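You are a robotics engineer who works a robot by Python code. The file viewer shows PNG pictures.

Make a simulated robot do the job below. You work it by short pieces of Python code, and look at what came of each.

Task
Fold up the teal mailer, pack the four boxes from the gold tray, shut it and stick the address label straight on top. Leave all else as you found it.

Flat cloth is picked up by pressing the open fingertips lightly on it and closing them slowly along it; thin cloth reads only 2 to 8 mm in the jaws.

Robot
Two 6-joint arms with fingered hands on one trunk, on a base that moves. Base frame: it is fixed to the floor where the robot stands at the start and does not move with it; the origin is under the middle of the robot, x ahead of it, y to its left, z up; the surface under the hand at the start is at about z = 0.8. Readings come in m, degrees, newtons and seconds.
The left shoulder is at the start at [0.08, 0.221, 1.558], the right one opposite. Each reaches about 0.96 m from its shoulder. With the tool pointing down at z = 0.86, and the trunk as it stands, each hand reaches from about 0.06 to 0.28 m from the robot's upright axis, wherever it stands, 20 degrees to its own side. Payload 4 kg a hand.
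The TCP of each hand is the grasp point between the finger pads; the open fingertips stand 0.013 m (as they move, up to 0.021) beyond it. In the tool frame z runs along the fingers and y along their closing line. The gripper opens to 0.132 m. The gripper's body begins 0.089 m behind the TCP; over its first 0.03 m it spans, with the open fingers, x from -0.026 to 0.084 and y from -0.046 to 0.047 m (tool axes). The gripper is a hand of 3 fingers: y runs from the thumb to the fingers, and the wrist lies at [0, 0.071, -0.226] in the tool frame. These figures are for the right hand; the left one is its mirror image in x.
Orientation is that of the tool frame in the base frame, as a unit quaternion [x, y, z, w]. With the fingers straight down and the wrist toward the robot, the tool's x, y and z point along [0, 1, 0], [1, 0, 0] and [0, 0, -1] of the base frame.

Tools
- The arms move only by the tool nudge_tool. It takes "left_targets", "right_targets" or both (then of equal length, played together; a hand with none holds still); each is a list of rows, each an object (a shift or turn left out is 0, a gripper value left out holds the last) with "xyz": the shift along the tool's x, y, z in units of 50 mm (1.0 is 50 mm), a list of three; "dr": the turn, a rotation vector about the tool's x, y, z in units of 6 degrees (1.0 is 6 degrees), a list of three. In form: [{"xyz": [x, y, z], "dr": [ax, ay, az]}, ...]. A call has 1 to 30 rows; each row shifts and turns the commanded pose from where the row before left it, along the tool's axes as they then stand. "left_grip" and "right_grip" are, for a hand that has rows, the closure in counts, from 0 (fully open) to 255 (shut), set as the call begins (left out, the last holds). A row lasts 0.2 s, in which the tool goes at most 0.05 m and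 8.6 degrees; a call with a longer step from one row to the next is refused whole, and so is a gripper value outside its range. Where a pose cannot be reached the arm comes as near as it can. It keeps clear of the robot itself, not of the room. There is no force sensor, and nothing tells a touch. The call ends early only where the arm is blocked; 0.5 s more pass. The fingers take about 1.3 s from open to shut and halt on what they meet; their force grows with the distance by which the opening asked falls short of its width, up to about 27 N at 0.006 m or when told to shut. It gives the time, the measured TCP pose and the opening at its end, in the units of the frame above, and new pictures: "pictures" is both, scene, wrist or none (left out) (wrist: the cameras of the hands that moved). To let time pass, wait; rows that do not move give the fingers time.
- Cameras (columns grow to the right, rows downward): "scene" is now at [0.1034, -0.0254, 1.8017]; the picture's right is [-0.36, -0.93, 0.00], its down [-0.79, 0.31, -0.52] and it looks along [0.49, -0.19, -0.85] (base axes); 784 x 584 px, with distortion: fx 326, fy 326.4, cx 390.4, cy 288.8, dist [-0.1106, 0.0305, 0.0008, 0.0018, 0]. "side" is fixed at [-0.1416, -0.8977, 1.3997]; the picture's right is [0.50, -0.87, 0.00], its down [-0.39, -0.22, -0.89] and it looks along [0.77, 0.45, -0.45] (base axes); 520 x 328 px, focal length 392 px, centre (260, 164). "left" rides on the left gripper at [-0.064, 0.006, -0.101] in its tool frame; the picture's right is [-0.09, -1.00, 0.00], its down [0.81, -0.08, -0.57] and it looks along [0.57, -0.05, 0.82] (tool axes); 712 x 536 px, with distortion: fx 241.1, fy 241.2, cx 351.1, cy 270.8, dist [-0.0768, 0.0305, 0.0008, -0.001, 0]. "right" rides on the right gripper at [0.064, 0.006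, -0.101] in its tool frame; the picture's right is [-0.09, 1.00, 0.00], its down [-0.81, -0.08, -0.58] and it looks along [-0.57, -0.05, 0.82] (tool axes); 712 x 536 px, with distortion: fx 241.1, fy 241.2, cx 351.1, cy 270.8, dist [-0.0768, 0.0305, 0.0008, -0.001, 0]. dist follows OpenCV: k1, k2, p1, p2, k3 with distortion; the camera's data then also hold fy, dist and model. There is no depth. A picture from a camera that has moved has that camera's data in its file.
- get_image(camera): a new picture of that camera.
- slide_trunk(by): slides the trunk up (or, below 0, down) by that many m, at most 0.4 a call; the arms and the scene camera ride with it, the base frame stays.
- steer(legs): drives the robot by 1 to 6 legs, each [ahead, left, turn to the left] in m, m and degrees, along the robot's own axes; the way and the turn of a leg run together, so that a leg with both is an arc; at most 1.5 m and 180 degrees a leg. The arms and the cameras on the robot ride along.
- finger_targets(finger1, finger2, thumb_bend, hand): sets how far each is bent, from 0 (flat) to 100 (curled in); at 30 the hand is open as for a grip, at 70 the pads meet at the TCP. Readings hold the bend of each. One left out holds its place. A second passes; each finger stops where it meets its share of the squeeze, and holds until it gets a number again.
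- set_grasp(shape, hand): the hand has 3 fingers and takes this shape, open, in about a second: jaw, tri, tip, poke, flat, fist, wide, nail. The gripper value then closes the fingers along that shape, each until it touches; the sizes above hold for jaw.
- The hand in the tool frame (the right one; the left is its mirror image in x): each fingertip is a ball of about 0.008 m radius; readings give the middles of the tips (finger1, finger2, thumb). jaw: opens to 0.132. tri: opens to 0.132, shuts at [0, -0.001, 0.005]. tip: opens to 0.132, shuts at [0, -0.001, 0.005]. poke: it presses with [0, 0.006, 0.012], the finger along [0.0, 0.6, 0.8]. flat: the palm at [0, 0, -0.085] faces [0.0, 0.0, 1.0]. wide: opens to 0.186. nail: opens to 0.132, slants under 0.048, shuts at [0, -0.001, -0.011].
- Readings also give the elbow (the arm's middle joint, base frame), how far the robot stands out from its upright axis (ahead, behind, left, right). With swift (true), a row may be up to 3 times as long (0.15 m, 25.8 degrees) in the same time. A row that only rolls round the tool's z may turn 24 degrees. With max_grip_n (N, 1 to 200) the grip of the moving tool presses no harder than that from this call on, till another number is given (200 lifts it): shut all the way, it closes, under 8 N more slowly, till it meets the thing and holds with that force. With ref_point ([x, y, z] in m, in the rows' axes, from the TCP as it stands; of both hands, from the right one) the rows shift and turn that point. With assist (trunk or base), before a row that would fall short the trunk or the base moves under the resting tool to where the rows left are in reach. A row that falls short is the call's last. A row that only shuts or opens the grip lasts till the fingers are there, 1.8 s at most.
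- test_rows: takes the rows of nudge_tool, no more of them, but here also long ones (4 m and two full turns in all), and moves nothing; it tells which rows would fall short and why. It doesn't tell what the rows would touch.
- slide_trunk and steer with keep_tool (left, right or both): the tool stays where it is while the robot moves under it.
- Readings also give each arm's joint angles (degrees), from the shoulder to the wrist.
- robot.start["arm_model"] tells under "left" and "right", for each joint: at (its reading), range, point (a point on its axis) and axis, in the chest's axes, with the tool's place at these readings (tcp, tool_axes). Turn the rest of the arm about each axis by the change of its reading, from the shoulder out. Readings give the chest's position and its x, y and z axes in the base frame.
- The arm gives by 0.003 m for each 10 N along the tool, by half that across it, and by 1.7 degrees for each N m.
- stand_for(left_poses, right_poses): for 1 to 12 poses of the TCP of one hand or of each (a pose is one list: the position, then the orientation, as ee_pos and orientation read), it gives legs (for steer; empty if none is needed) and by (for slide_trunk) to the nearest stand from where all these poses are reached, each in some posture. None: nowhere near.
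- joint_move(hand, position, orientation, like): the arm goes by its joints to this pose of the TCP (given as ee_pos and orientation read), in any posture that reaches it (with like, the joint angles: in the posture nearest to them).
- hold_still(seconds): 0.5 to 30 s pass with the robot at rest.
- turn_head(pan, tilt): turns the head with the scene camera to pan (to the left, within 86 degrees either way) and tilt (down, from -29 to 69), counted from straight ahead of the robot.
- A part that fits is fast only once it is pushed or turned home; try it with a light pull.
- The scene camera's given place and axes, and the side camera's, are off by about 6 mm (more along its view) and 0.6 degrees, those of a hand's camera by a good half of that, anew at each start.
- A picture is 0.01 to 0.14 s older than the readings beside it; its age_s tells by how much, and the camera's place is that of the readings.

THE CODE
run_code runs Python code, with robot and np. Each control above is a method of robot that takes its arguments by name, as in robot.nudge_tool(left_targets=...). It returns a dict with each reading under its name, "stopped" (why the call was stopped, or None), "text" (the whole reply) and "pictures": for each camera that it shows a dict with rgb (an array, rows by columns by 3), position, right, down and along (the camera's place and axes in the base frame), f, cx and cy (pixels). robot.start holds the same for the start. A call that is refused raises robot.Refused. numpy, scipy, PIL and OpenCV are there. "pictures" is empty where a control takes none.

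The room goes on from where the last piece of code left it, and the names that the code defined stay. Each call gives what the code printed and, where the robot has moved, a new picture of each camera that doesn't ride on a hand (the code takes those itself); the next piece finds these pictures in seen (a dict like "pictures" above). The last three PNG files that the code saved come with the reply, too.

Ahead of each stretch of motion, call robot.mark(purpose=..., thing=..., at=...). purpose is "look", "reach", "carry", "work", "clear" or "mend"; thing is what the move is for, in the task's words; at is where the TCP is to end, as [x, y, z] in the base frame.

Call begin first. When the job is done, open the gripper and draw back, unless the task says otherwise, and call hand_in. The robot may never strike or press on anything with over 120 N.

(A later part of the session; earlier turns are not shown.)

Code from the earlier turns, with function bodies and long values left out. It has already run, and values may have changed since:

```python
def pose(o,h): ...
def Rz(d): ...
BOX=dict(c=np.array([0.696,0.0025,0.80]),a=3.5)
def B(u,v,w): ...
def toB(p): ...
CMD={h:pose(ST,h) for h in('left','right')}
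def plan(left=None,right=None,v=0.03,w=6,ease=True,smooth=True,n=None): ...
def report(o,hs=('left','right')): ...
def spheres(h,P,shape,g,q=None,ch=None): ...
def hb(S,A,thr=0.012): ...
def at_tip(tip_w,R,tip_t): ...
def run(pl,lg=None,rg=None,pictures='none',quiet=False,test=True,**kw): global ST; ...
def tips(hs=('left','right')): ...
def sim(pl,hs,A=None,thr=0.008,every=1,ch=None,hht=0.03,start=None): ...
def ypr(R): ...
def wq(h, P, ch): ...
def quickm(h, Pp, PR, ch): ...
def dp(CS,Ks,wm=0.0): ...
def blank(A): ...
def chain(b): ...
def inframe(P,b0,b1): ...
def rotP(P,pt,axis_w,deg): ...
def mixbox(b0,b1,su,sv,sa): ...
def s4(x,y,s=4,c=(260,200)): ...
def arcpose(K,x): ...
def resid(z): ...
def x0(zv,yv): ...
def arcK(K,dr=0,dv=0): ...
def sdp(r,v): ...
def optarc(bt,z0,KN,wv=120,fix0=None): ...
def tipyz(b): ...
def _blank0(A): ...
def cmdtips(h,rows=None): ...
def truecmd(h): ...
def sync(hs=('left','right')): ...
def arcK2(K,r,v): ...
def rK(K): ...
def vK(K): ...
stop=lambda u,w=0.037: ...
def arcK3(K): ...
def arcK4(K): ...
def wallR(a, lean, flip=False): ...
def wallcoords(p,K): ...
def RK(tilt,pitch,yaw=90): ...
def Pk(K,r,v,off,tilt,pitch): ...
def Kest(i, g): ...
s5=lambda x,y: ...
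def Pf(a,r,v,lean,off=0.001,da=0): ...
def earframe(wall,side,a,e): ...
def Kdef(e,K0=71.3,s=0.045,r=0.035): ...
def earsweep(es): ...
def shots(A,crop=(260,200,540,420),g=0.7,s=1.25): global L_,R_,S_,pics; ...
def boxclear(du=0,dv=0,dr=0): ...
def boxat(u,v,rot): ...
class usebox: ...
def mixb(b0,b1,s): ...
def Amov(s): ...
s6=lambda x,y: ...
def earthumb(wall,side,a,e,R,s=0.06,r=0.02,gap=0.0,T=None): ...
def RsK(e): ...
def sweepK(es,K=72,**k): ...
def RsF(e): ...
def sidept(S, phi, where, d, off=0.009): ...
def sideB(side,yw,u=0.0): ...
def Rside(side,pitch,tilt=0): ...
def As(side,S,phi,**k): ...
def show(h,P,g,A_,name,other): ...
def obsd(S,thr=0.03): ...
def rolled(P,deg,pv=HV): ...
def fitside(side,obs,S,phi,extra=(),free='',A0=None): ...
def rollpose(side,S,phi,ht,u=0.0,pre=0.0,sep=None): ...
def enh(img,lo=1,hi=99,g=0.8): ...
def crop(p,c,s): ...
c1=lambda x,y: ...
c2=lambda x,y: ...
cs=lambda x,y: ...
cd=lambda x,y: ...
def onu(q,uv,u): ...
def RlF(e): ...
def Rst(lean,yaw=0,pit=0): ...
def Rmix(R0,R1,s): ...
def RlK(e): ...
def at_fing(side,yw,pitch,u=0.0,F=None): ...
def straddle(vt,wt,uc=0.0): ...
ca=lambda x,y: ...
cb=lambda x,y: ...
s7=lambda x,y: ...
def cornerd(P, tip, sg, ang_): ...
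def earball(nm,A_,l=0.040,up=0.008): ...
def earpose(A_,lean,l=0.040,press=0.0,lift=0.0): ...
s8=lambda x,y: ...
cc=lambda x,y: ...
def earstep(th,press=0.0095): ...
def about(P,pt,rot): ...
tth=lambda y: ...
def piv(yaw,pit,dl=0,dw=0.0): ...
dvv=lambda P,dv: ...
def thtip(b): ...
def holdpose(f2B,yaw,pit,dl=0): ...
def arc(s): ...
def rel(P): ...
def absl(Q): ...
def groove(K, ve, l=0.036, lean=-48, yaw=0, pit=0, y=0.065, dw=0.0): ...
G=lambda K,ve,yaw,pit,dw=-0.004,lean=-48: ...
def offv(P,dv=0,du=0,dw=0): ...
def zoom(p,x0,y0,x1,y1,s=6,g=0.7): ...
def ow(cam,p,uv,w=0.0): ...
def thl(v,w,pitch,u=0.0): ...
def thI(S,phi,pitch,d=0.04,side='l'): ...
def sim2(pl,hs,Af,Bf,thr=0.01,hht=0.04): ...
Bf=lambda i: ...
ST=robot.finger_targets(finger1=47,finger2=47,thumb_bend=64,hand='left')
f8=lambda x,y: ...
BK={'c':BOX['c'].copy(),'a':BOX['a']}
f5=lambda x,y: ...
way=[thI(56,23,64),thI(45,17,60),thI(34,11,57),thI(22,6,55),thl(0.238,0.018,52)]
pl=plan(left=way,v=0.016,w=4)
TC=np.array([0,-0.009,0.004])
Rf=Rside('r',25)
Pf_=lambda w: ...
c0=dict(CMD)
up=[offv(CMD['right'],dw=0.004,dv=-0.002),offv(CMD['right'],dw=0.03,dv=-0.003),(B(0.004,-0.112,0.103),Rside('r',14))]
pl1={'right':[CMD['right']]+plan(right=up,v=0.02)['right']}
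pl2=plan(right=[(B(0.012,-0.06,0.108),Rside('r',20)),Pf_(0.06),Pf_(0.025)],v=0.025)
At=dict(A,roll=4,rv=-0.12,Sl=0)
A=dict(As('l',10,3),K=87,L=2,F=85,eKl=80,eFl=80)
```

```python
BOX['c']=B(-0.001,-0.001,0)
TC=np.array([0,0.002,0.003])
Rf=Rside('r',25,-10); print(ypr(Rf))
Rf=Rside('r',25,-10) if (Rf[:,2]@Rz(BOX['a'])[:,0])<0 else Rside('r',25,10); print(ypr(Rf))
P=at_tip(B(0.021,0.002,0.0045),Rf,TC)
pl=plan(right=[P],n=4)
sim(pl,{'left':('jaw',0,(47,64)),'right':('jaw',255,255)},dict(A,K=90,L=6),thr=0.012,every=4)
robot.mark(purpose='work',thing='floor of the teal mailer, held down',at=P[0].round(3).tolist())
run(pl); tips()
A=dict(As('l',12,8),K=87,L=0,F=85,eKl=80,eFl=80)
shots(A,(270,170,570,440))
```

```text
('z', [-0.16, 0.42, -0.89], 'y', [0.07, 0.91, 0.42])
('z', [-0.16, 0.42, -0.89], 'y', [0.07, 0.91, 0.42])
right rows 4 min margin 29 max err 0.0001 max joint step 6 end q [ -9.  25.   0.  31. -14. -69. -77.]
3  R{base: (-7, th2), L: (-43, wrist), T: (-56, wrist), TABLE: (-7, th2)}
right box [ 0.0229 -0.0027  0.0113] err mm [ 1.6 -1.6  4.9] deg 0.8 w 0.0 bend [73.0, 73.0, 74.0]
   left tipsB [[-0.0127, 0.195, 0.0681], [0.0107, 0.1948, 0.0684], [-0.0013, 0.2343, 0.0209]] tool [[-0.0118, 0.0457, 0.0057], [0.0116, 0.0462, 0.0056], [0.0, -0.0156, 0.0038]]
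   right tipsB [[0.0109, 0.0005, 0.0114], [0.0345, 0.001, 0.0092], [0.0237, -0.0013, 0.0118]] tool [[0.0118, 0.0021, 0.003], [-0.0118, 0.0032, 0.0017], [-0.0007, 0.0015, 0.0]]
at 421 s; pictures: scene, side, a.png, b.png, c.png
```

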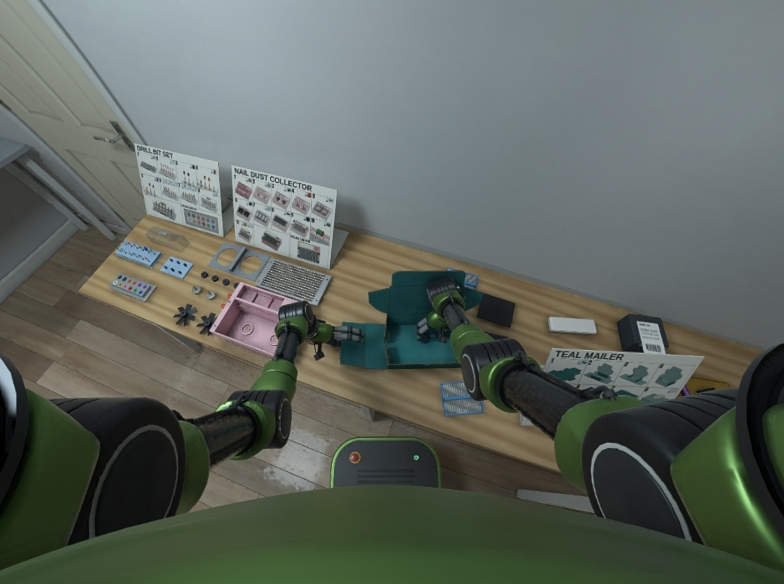

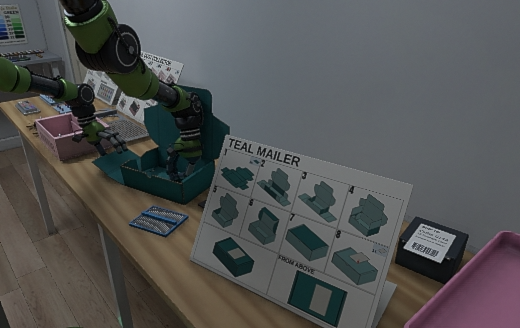

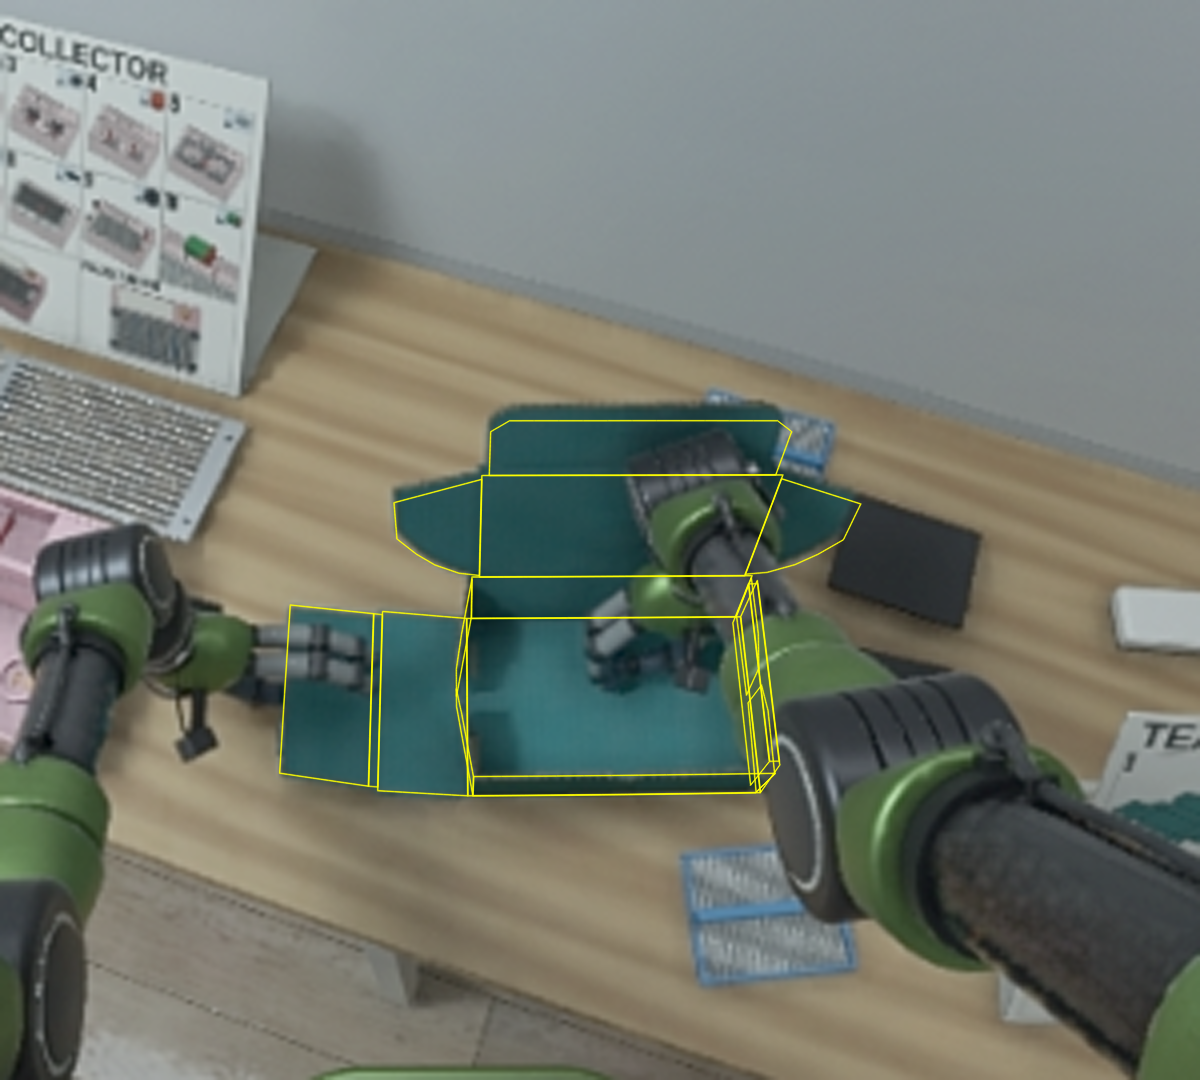

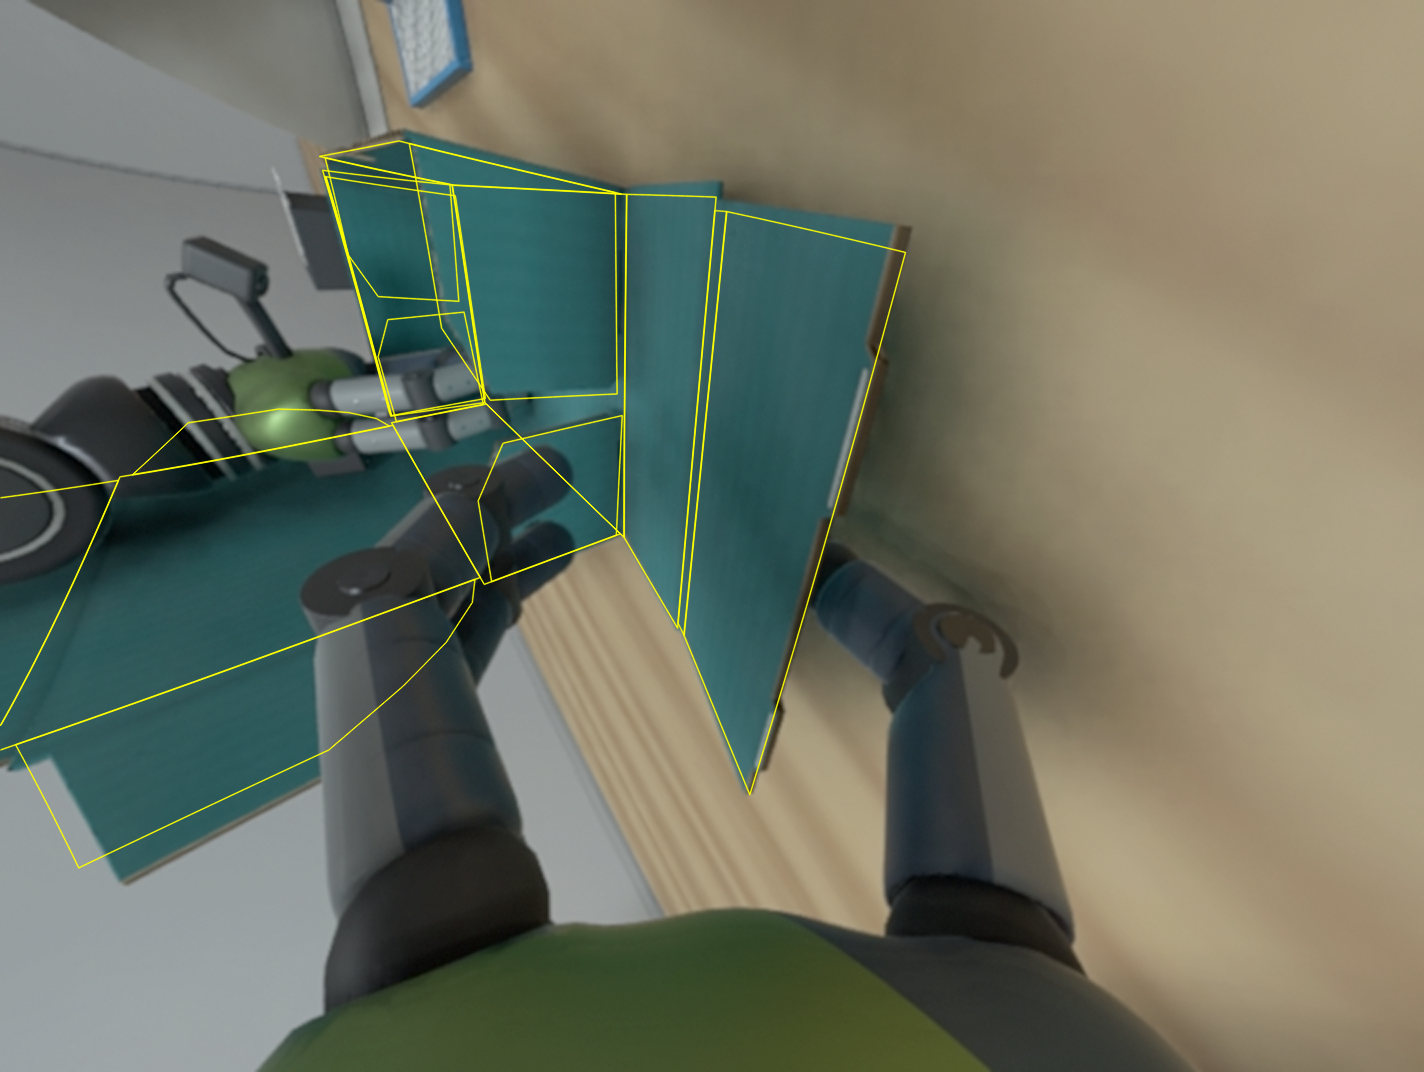

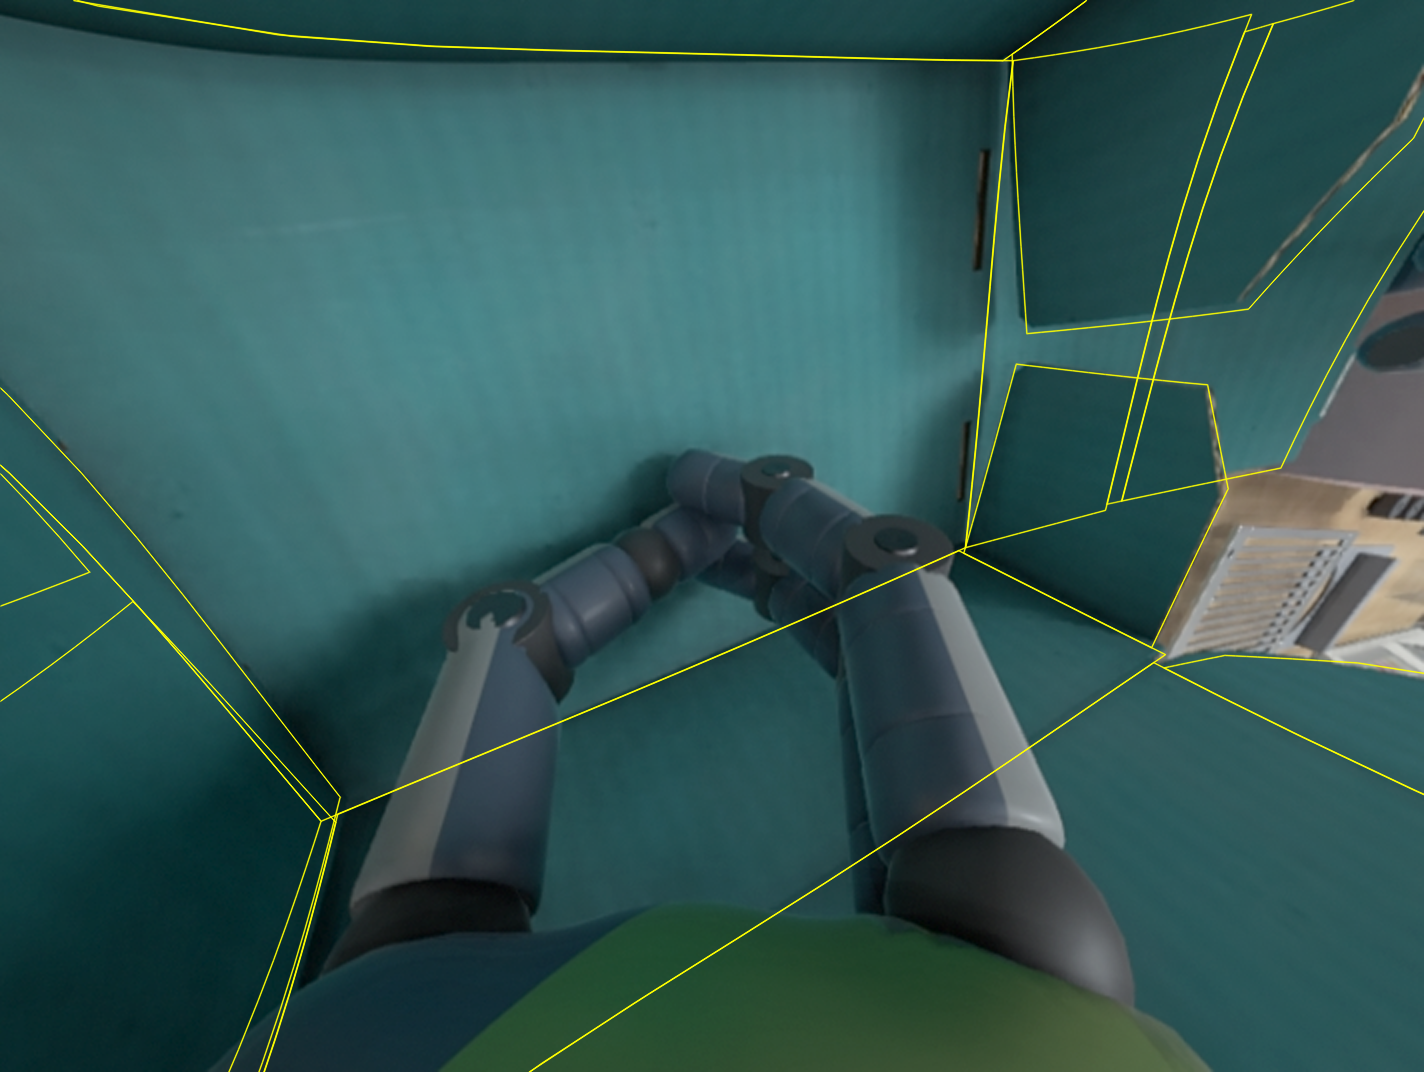

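```python
BOX['a']+=0.7
TS=np.array([0,-0.018,0.004])
way=[thI(22,6,55),thI(34,11,57),thI(45,17,60)]
robot.mark(purpose='work',thing='left side wall of the teal mailer',at=way[-1][0].round(3).tolist())
run(plan(left=way,v=0.012,w=4)); report(ST,('right',)); tips(('left',))
A=dict(As('l',48,11),K=86,L=-1)
shots(A,(270,170,570,440))
```

```text
left box [0.0003 0.1954 0.1045] err mm [ 0.3  1.  -0.5] deg 0.3 w 0.0478 bend [47.0, 47.0, 66.0]
right box [ 0.0231 -0.003   0.0113] err mm [ 1.7 -1.7  4.9] deg 0.8 w 0.0 bend [73.0, 73.0, 74.0]
   left tipsB [[-0.0112, 0.1676, 0.1412], [0.0122, 0.1675, 0.1416], [0.0002, 0.1999, 0.089]] tool [[-0.0118, 0.0457, 0.0057], [0.0116, 0.0462, 0.0056], [0.0, -0.0156, 0.0038]]
at 424 s; pictures: scene, side, a.png, b.png, c.png
```

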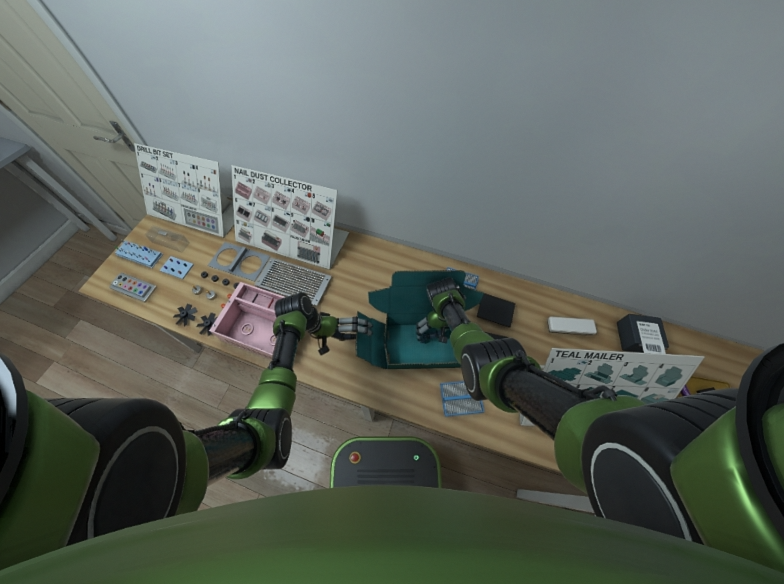

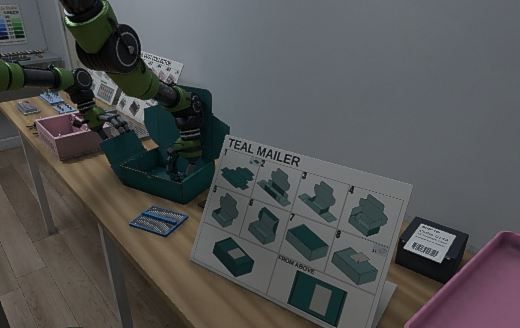

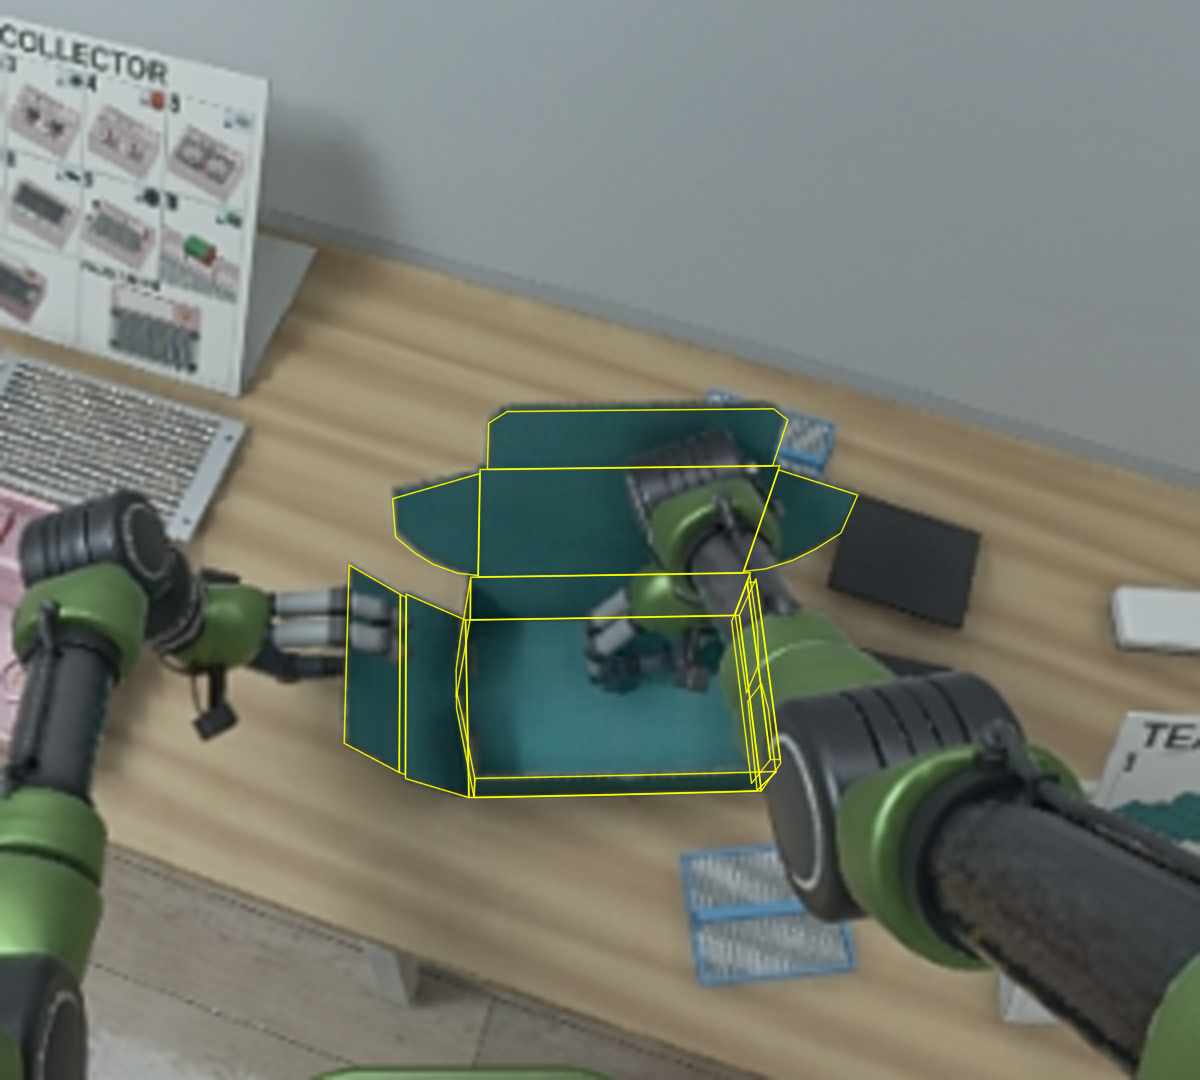

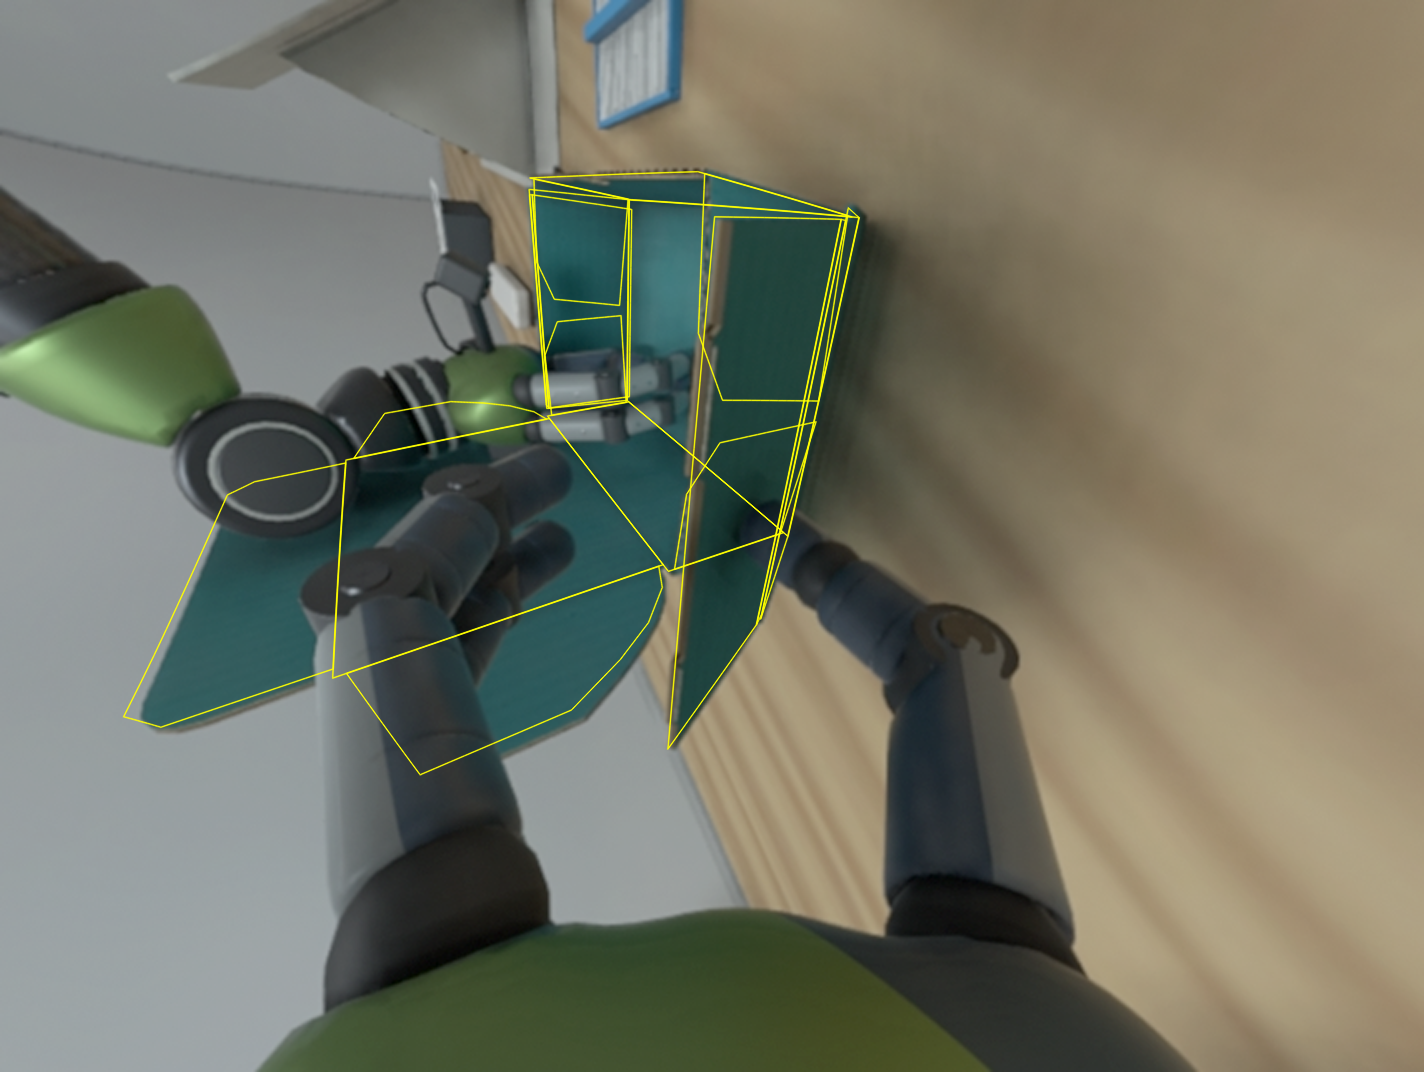

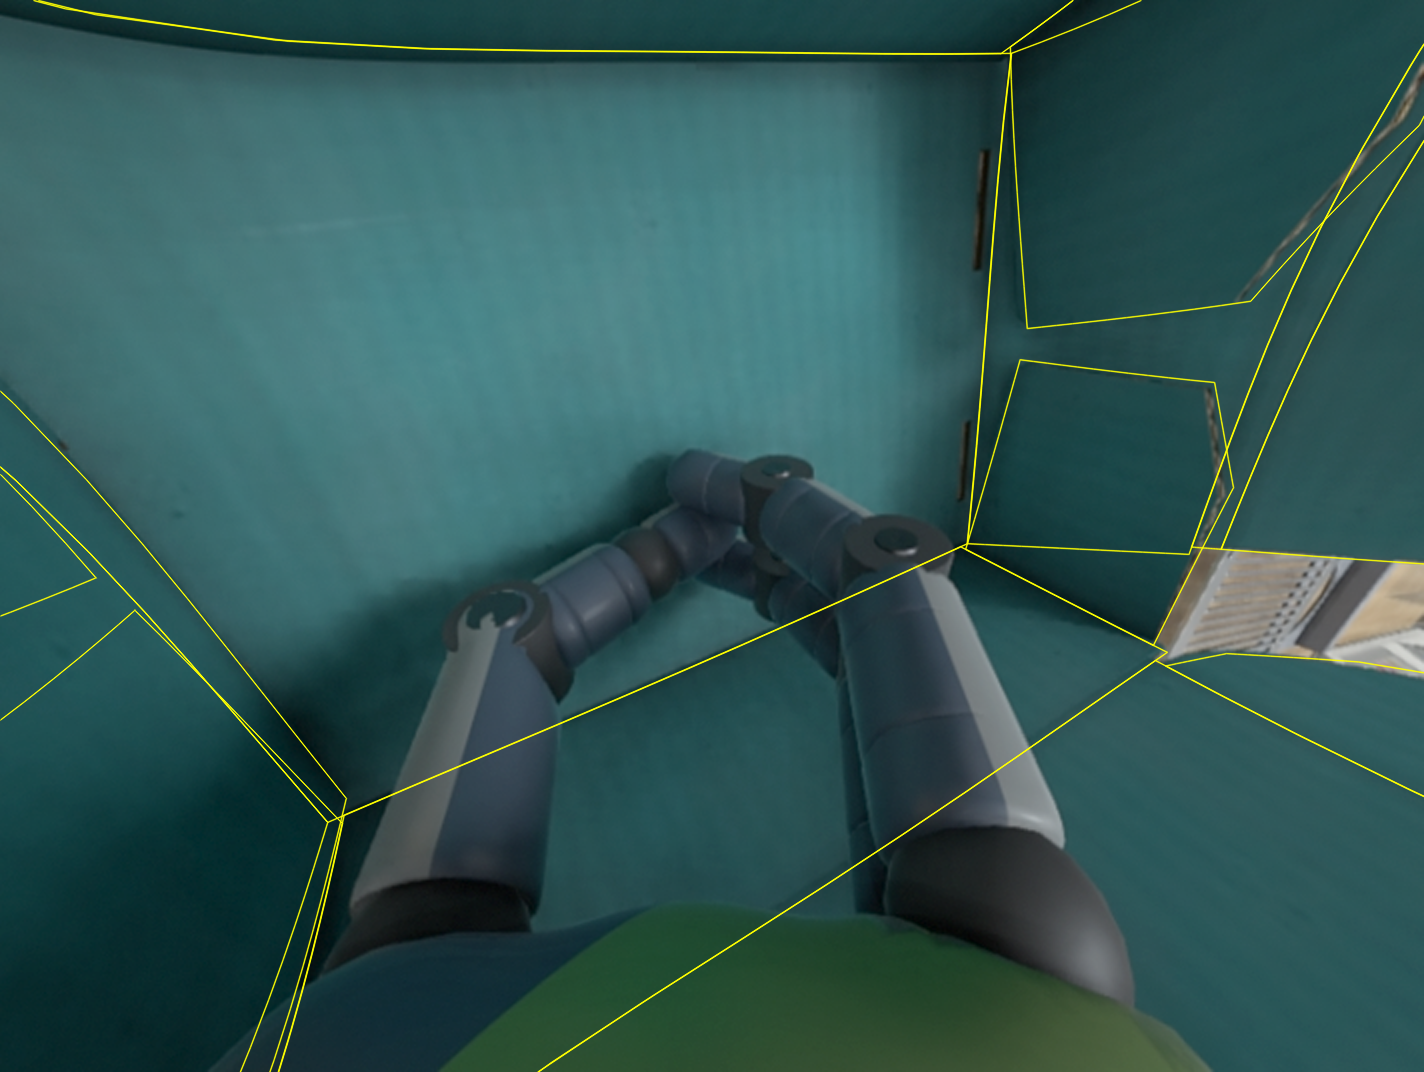

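```python
TS=np.array([0,-0.0165,0.004])
way=[thI(58,24,64),thI(69,32,70),thI(77,39,76)]
pl=plan(left=way,v=0.012,w=4)
sim(pl,{'left':('jaw',0,(47,66)),'right':('jaw',255,255)},lambda s:As('l',48+37*s,11+8*s),thr=0.003,every=2)
robot.mark(purpose='work',thing='left side wall of the teal mailer',at=way[-1][0].round(3).tolist())
run(pl); report(ST,('right',)); tips(('left',))
A=As('l',85,19)
shots(A,(270,170,570,440))
```

```text
left rows 8 min margin 39 max err 0.0001 max joint step 3 end q [  -2.    7.    0.   62.   38.  -71. -100.]
3  L{Il: (2, th2)}
5  L{Il: (-1, th2)}
7  L{Il: (1, th2)}
left box [-0.0002  0.1246  0.1343] err mm [-0.2  1.2  0.3] deg 0.4 w 0.0468 bend [47.0, 47.0, 66.0]
right box [ 0.0231 -0.0029  0.0113] err mm [ 1.7 -1.6  4.9] deg 0.8 w 0.0 bend [73.0, 73.0, 74.0]
   left tipsB [[-0.0118, 0.1079, 0.1772], [0.0116, 0.1078, 0.1776], [0.0006, 0.125, 0.119]] tool [[-0.0118, 0.0457, 0.0057], [0.0116, 0.0462, 0.0056], [0.0009, -0.0149, 0.0034]]
at 426 s; pictures: scene, side, a.png, b.png, c.png
```

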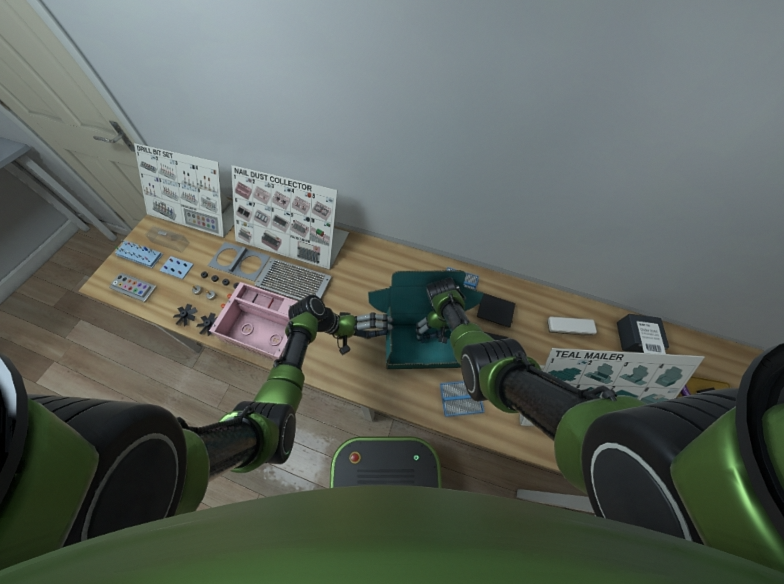

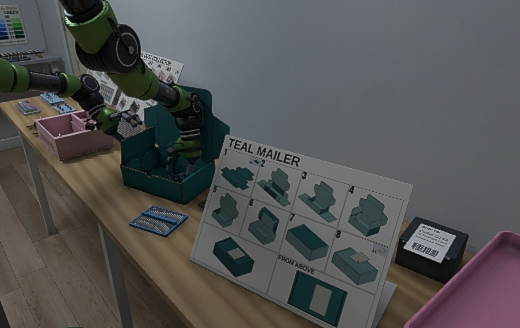

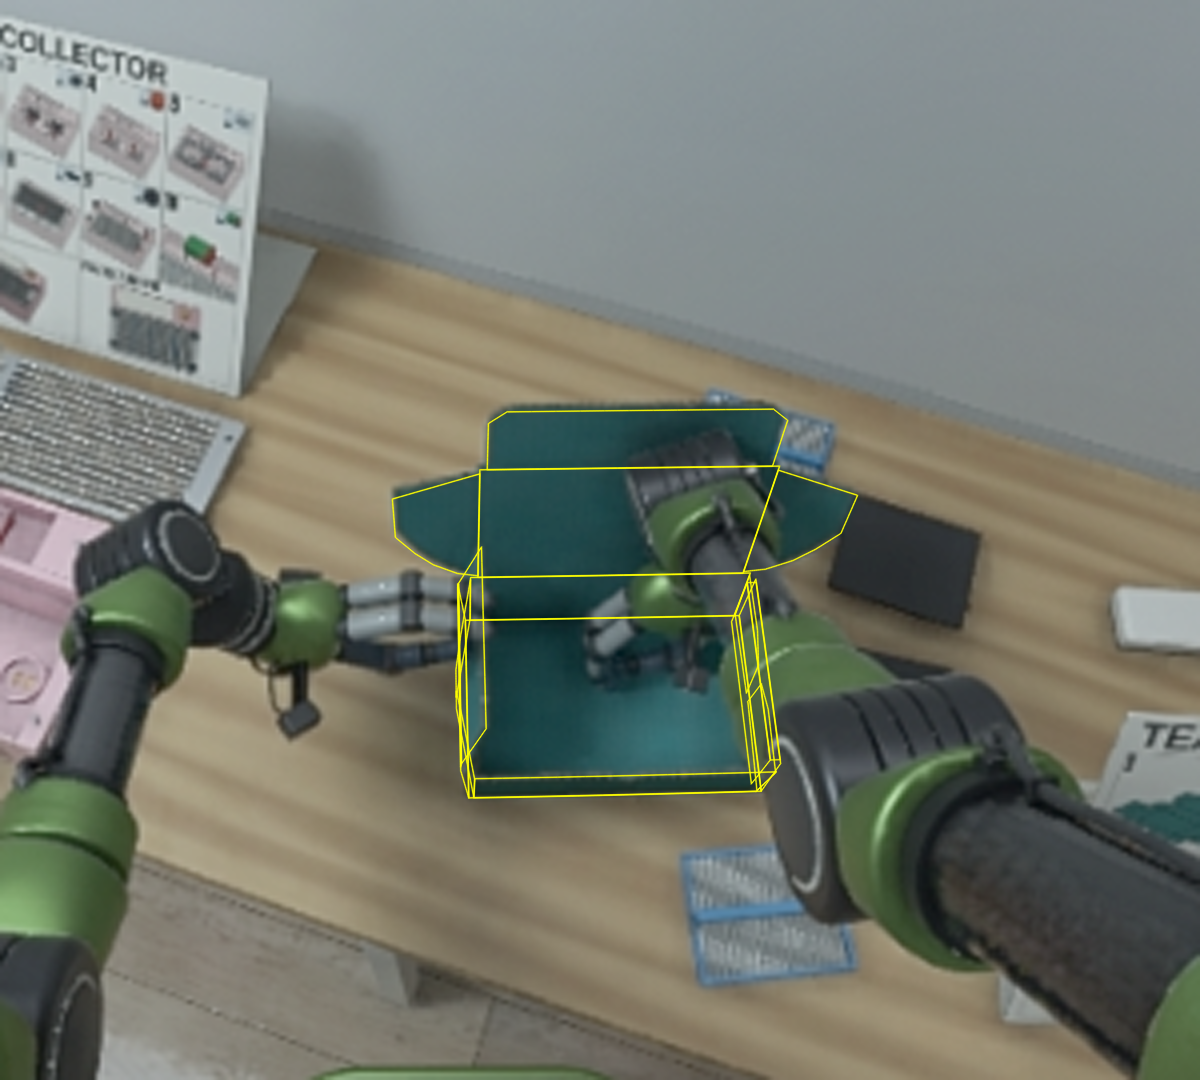

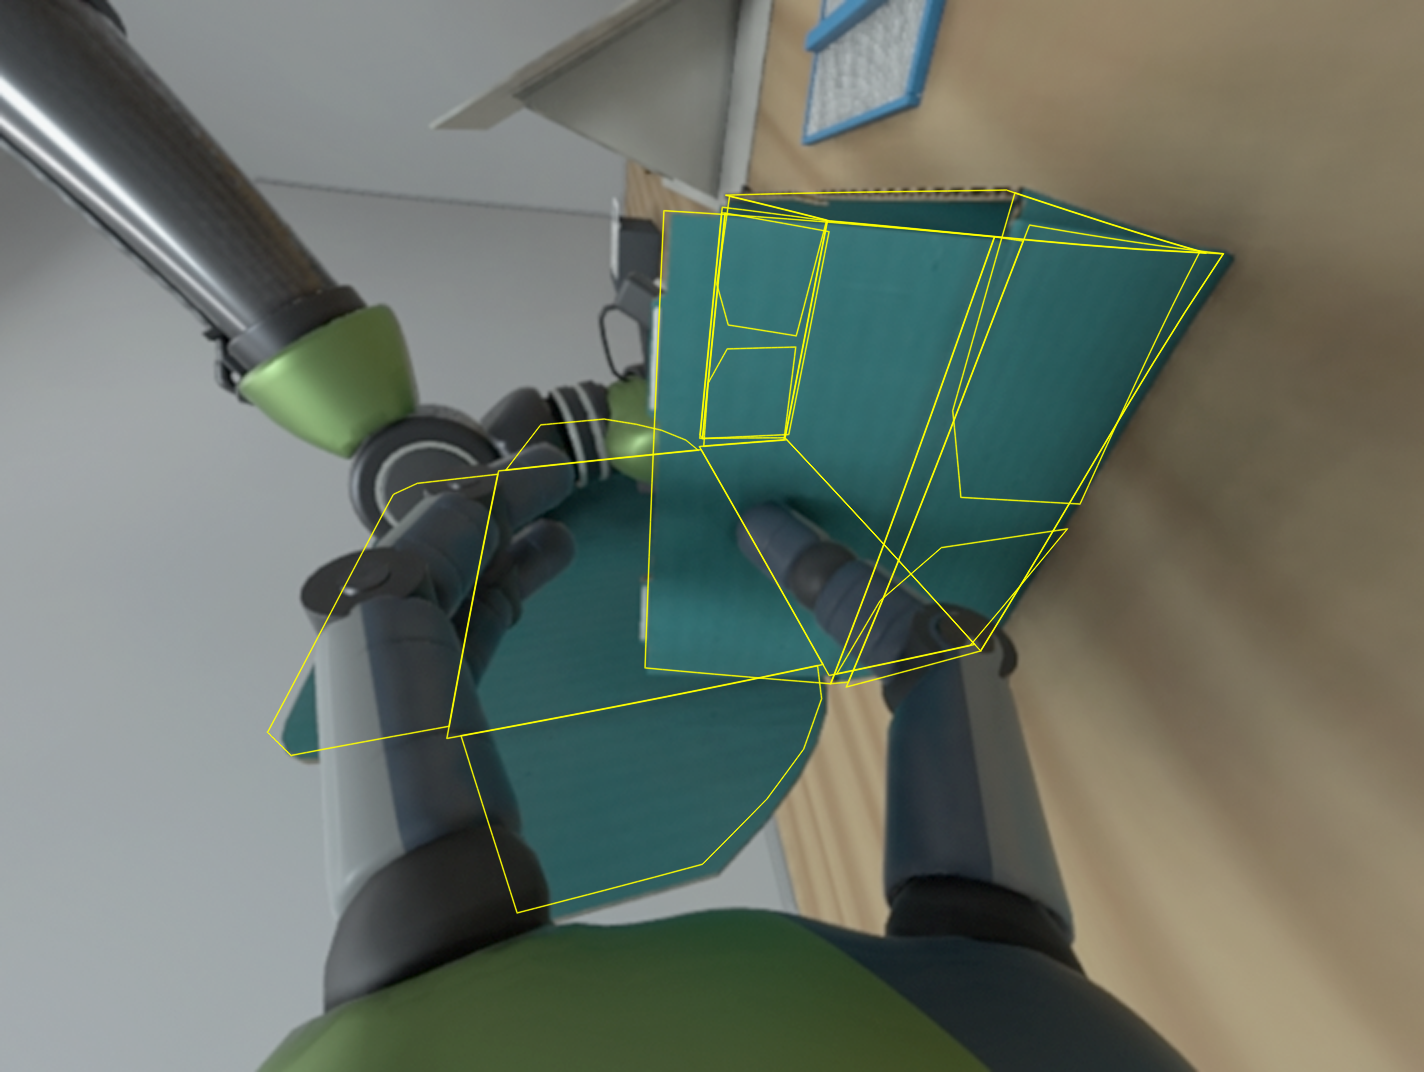

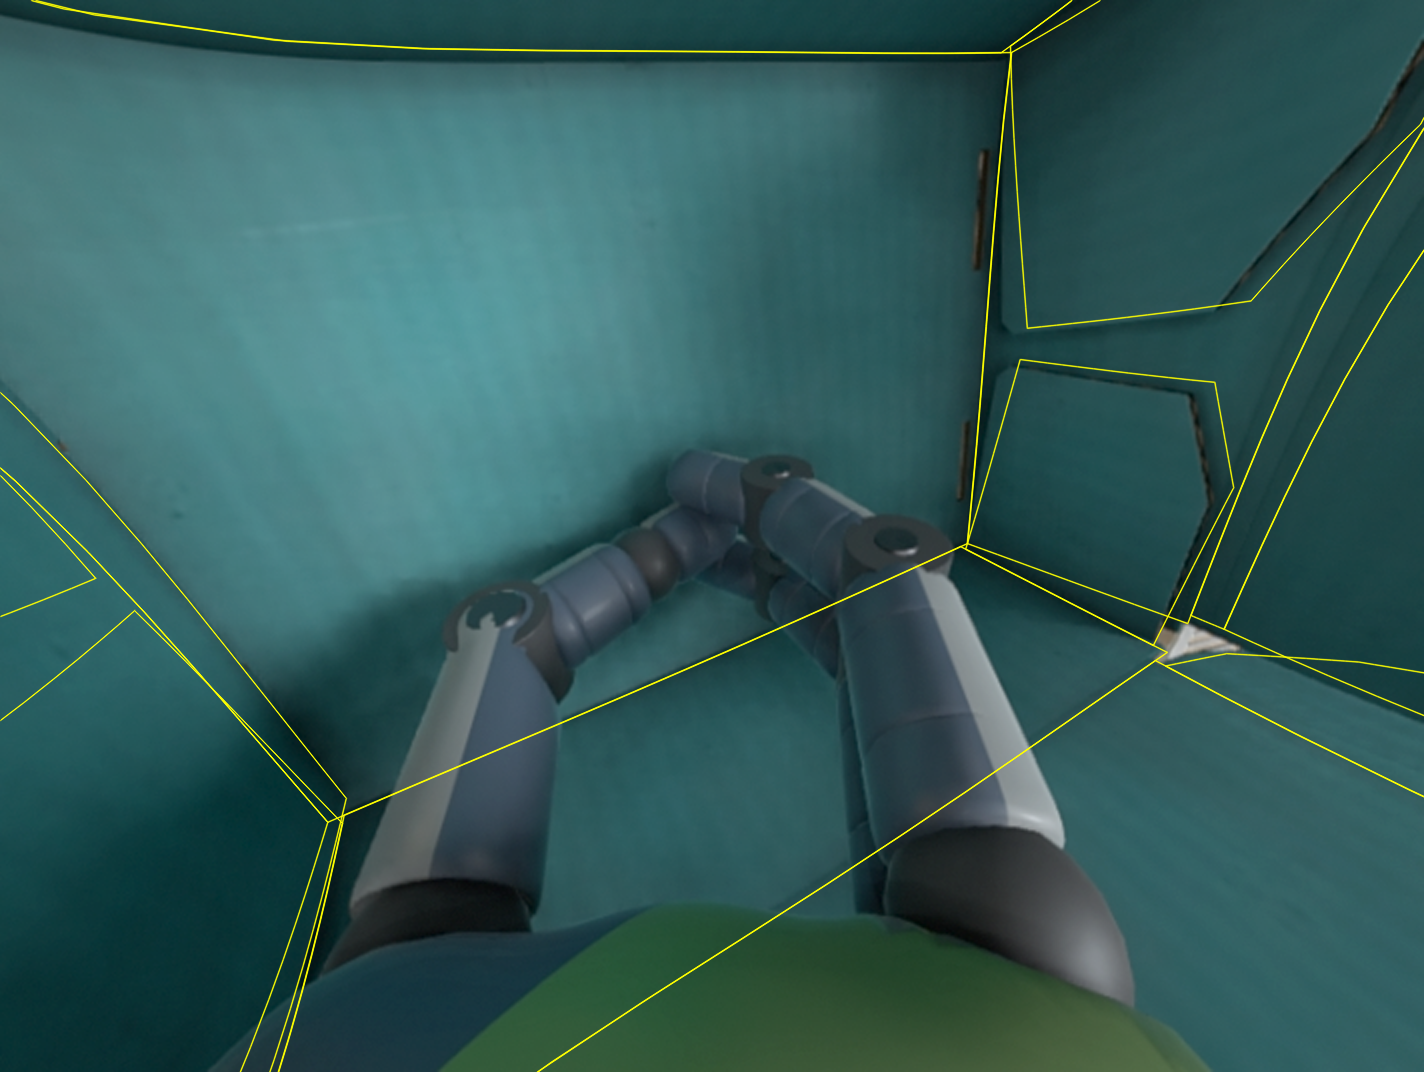

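```python
TS=np.array([0,-0.016,0.004]); FS=np.array([0,0.046,0.0056]); SEP=0.062
wayA=[thl(0.1265,0.110,84),thl(0.128,0.099,89),thl(0.1325,0.080,88),thl(0.1325,0.066,82)]
RP=[(87.5,25,0.058),(87.5,45,0.054),(87.5,62,0.052),(87.5,76,0.05),(88,90,0.046),(88,110,0.038),(88,128,0.03)]
for r_ in RP:
    P,d,p=rollpose('l',*r_); print(r_,round(d,3),round(p),toB(P[0]+P[1]@TS).round(4),toB(P[0]+P[1]@FS).round(4))
wayB=[rollpose('l',*r_)[0] for r_ in RP]
pl=plan(left=wayA+wayB,v=0.01,w=4)
sim(pl,{'left':('jaw',0,(47,66)),'right':('jaw',255,255)},None,thr=0.003,every=2,hht=0.05)
```

```text
(87.5, 25, 0.058) 0.036 75 [0.     0.1328 0.0564] [-0.      0.1149  0.1158]
(87.5, 45, 0.054) 0.03 65 [0.     0.1326 0.0524] [0.     0.1045 0.1077]
(87.5, 62, 0.052) 0.028 56 [0.     0.1326 0.0504] [0.     0.0968 0.101 ]
(87.5, 76, 0.05) 0.028 50 [-0.      0.1325  0.0484] [0.     0.0913 0.0947]
(88, 90, 0.046) 0.027 45 [-0.      0.1319  0.0445] [-0.      0.087   0.0873]
(88, 110, 0.038) 0.027 41 [0.     0.1316 0.0365] [-0.      0.0838  0.076 ]
(88, 128, 0.03) 0.035 33 [0.     0.1313 0.0285] [0.     0.0786 0.0612]
left rows 22 min margin 18 max err 0.0002 max joint step 10 end q [-22.  12.   0.  58.  -6. -73. -65.]
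19  HH(0.0482, f22, f10)
21  HH(0.0452, f22, f10)
at 426 s; pictures: none, as the robot has not moved
```

```python
Sr_=spheres('right',pose(ST,'right'),'jaw',(73,73))
for phi in (70,90,100,110,125): print(phi,{k:v for k,v in hb(Sr_,As('l',88,phi),0.03).items() if k=='Il'})
way=wayA+wayB[:3]
pl=plan(left=way,v=0.01,w=4)
robot.mark(purpose='work',thing='left inner wall of the teal mailer',at=way[-1][0].round(3).tolist())
run(pl); report(ST,('right',)); tips(('left',))
A=dict(As('l',87.5,60),eKl=89,eFl=89)
shots(A,(270,170,570,440))
```

```text
70 {}
90 {'Il': (22, 'f10')}
100 {'Il': (21, 'f10')}
110 {'Il': (25, 'f20')}
125 {}
left box [0.0019 0.1283 0.0681] err mm [1.9 1.3 2.1] deg 0.5 w 0.0465 bend [47.0, 47.0, 66.0]
right box [ 0.0232 -0.0029  0.0114] err mm [ 1.8 -1.6  5. ] deg 0.7 w 0.0 bend [73.0, 73.0, 74.0]
   left tipsB [[-0.0098, 0.0982, 0.1029], [0.0138, 0.0979, 0.103], [0.0014, 0.1329, 0.0541]] tool [[-0.0118, 0.0457, 0.0057], [0.0118, 0.0459, 0.0061], [-0.0005, -0.0142, 0.0039]]
at 430 s; pictures: scene, side, a.png, b.png, c.png
```

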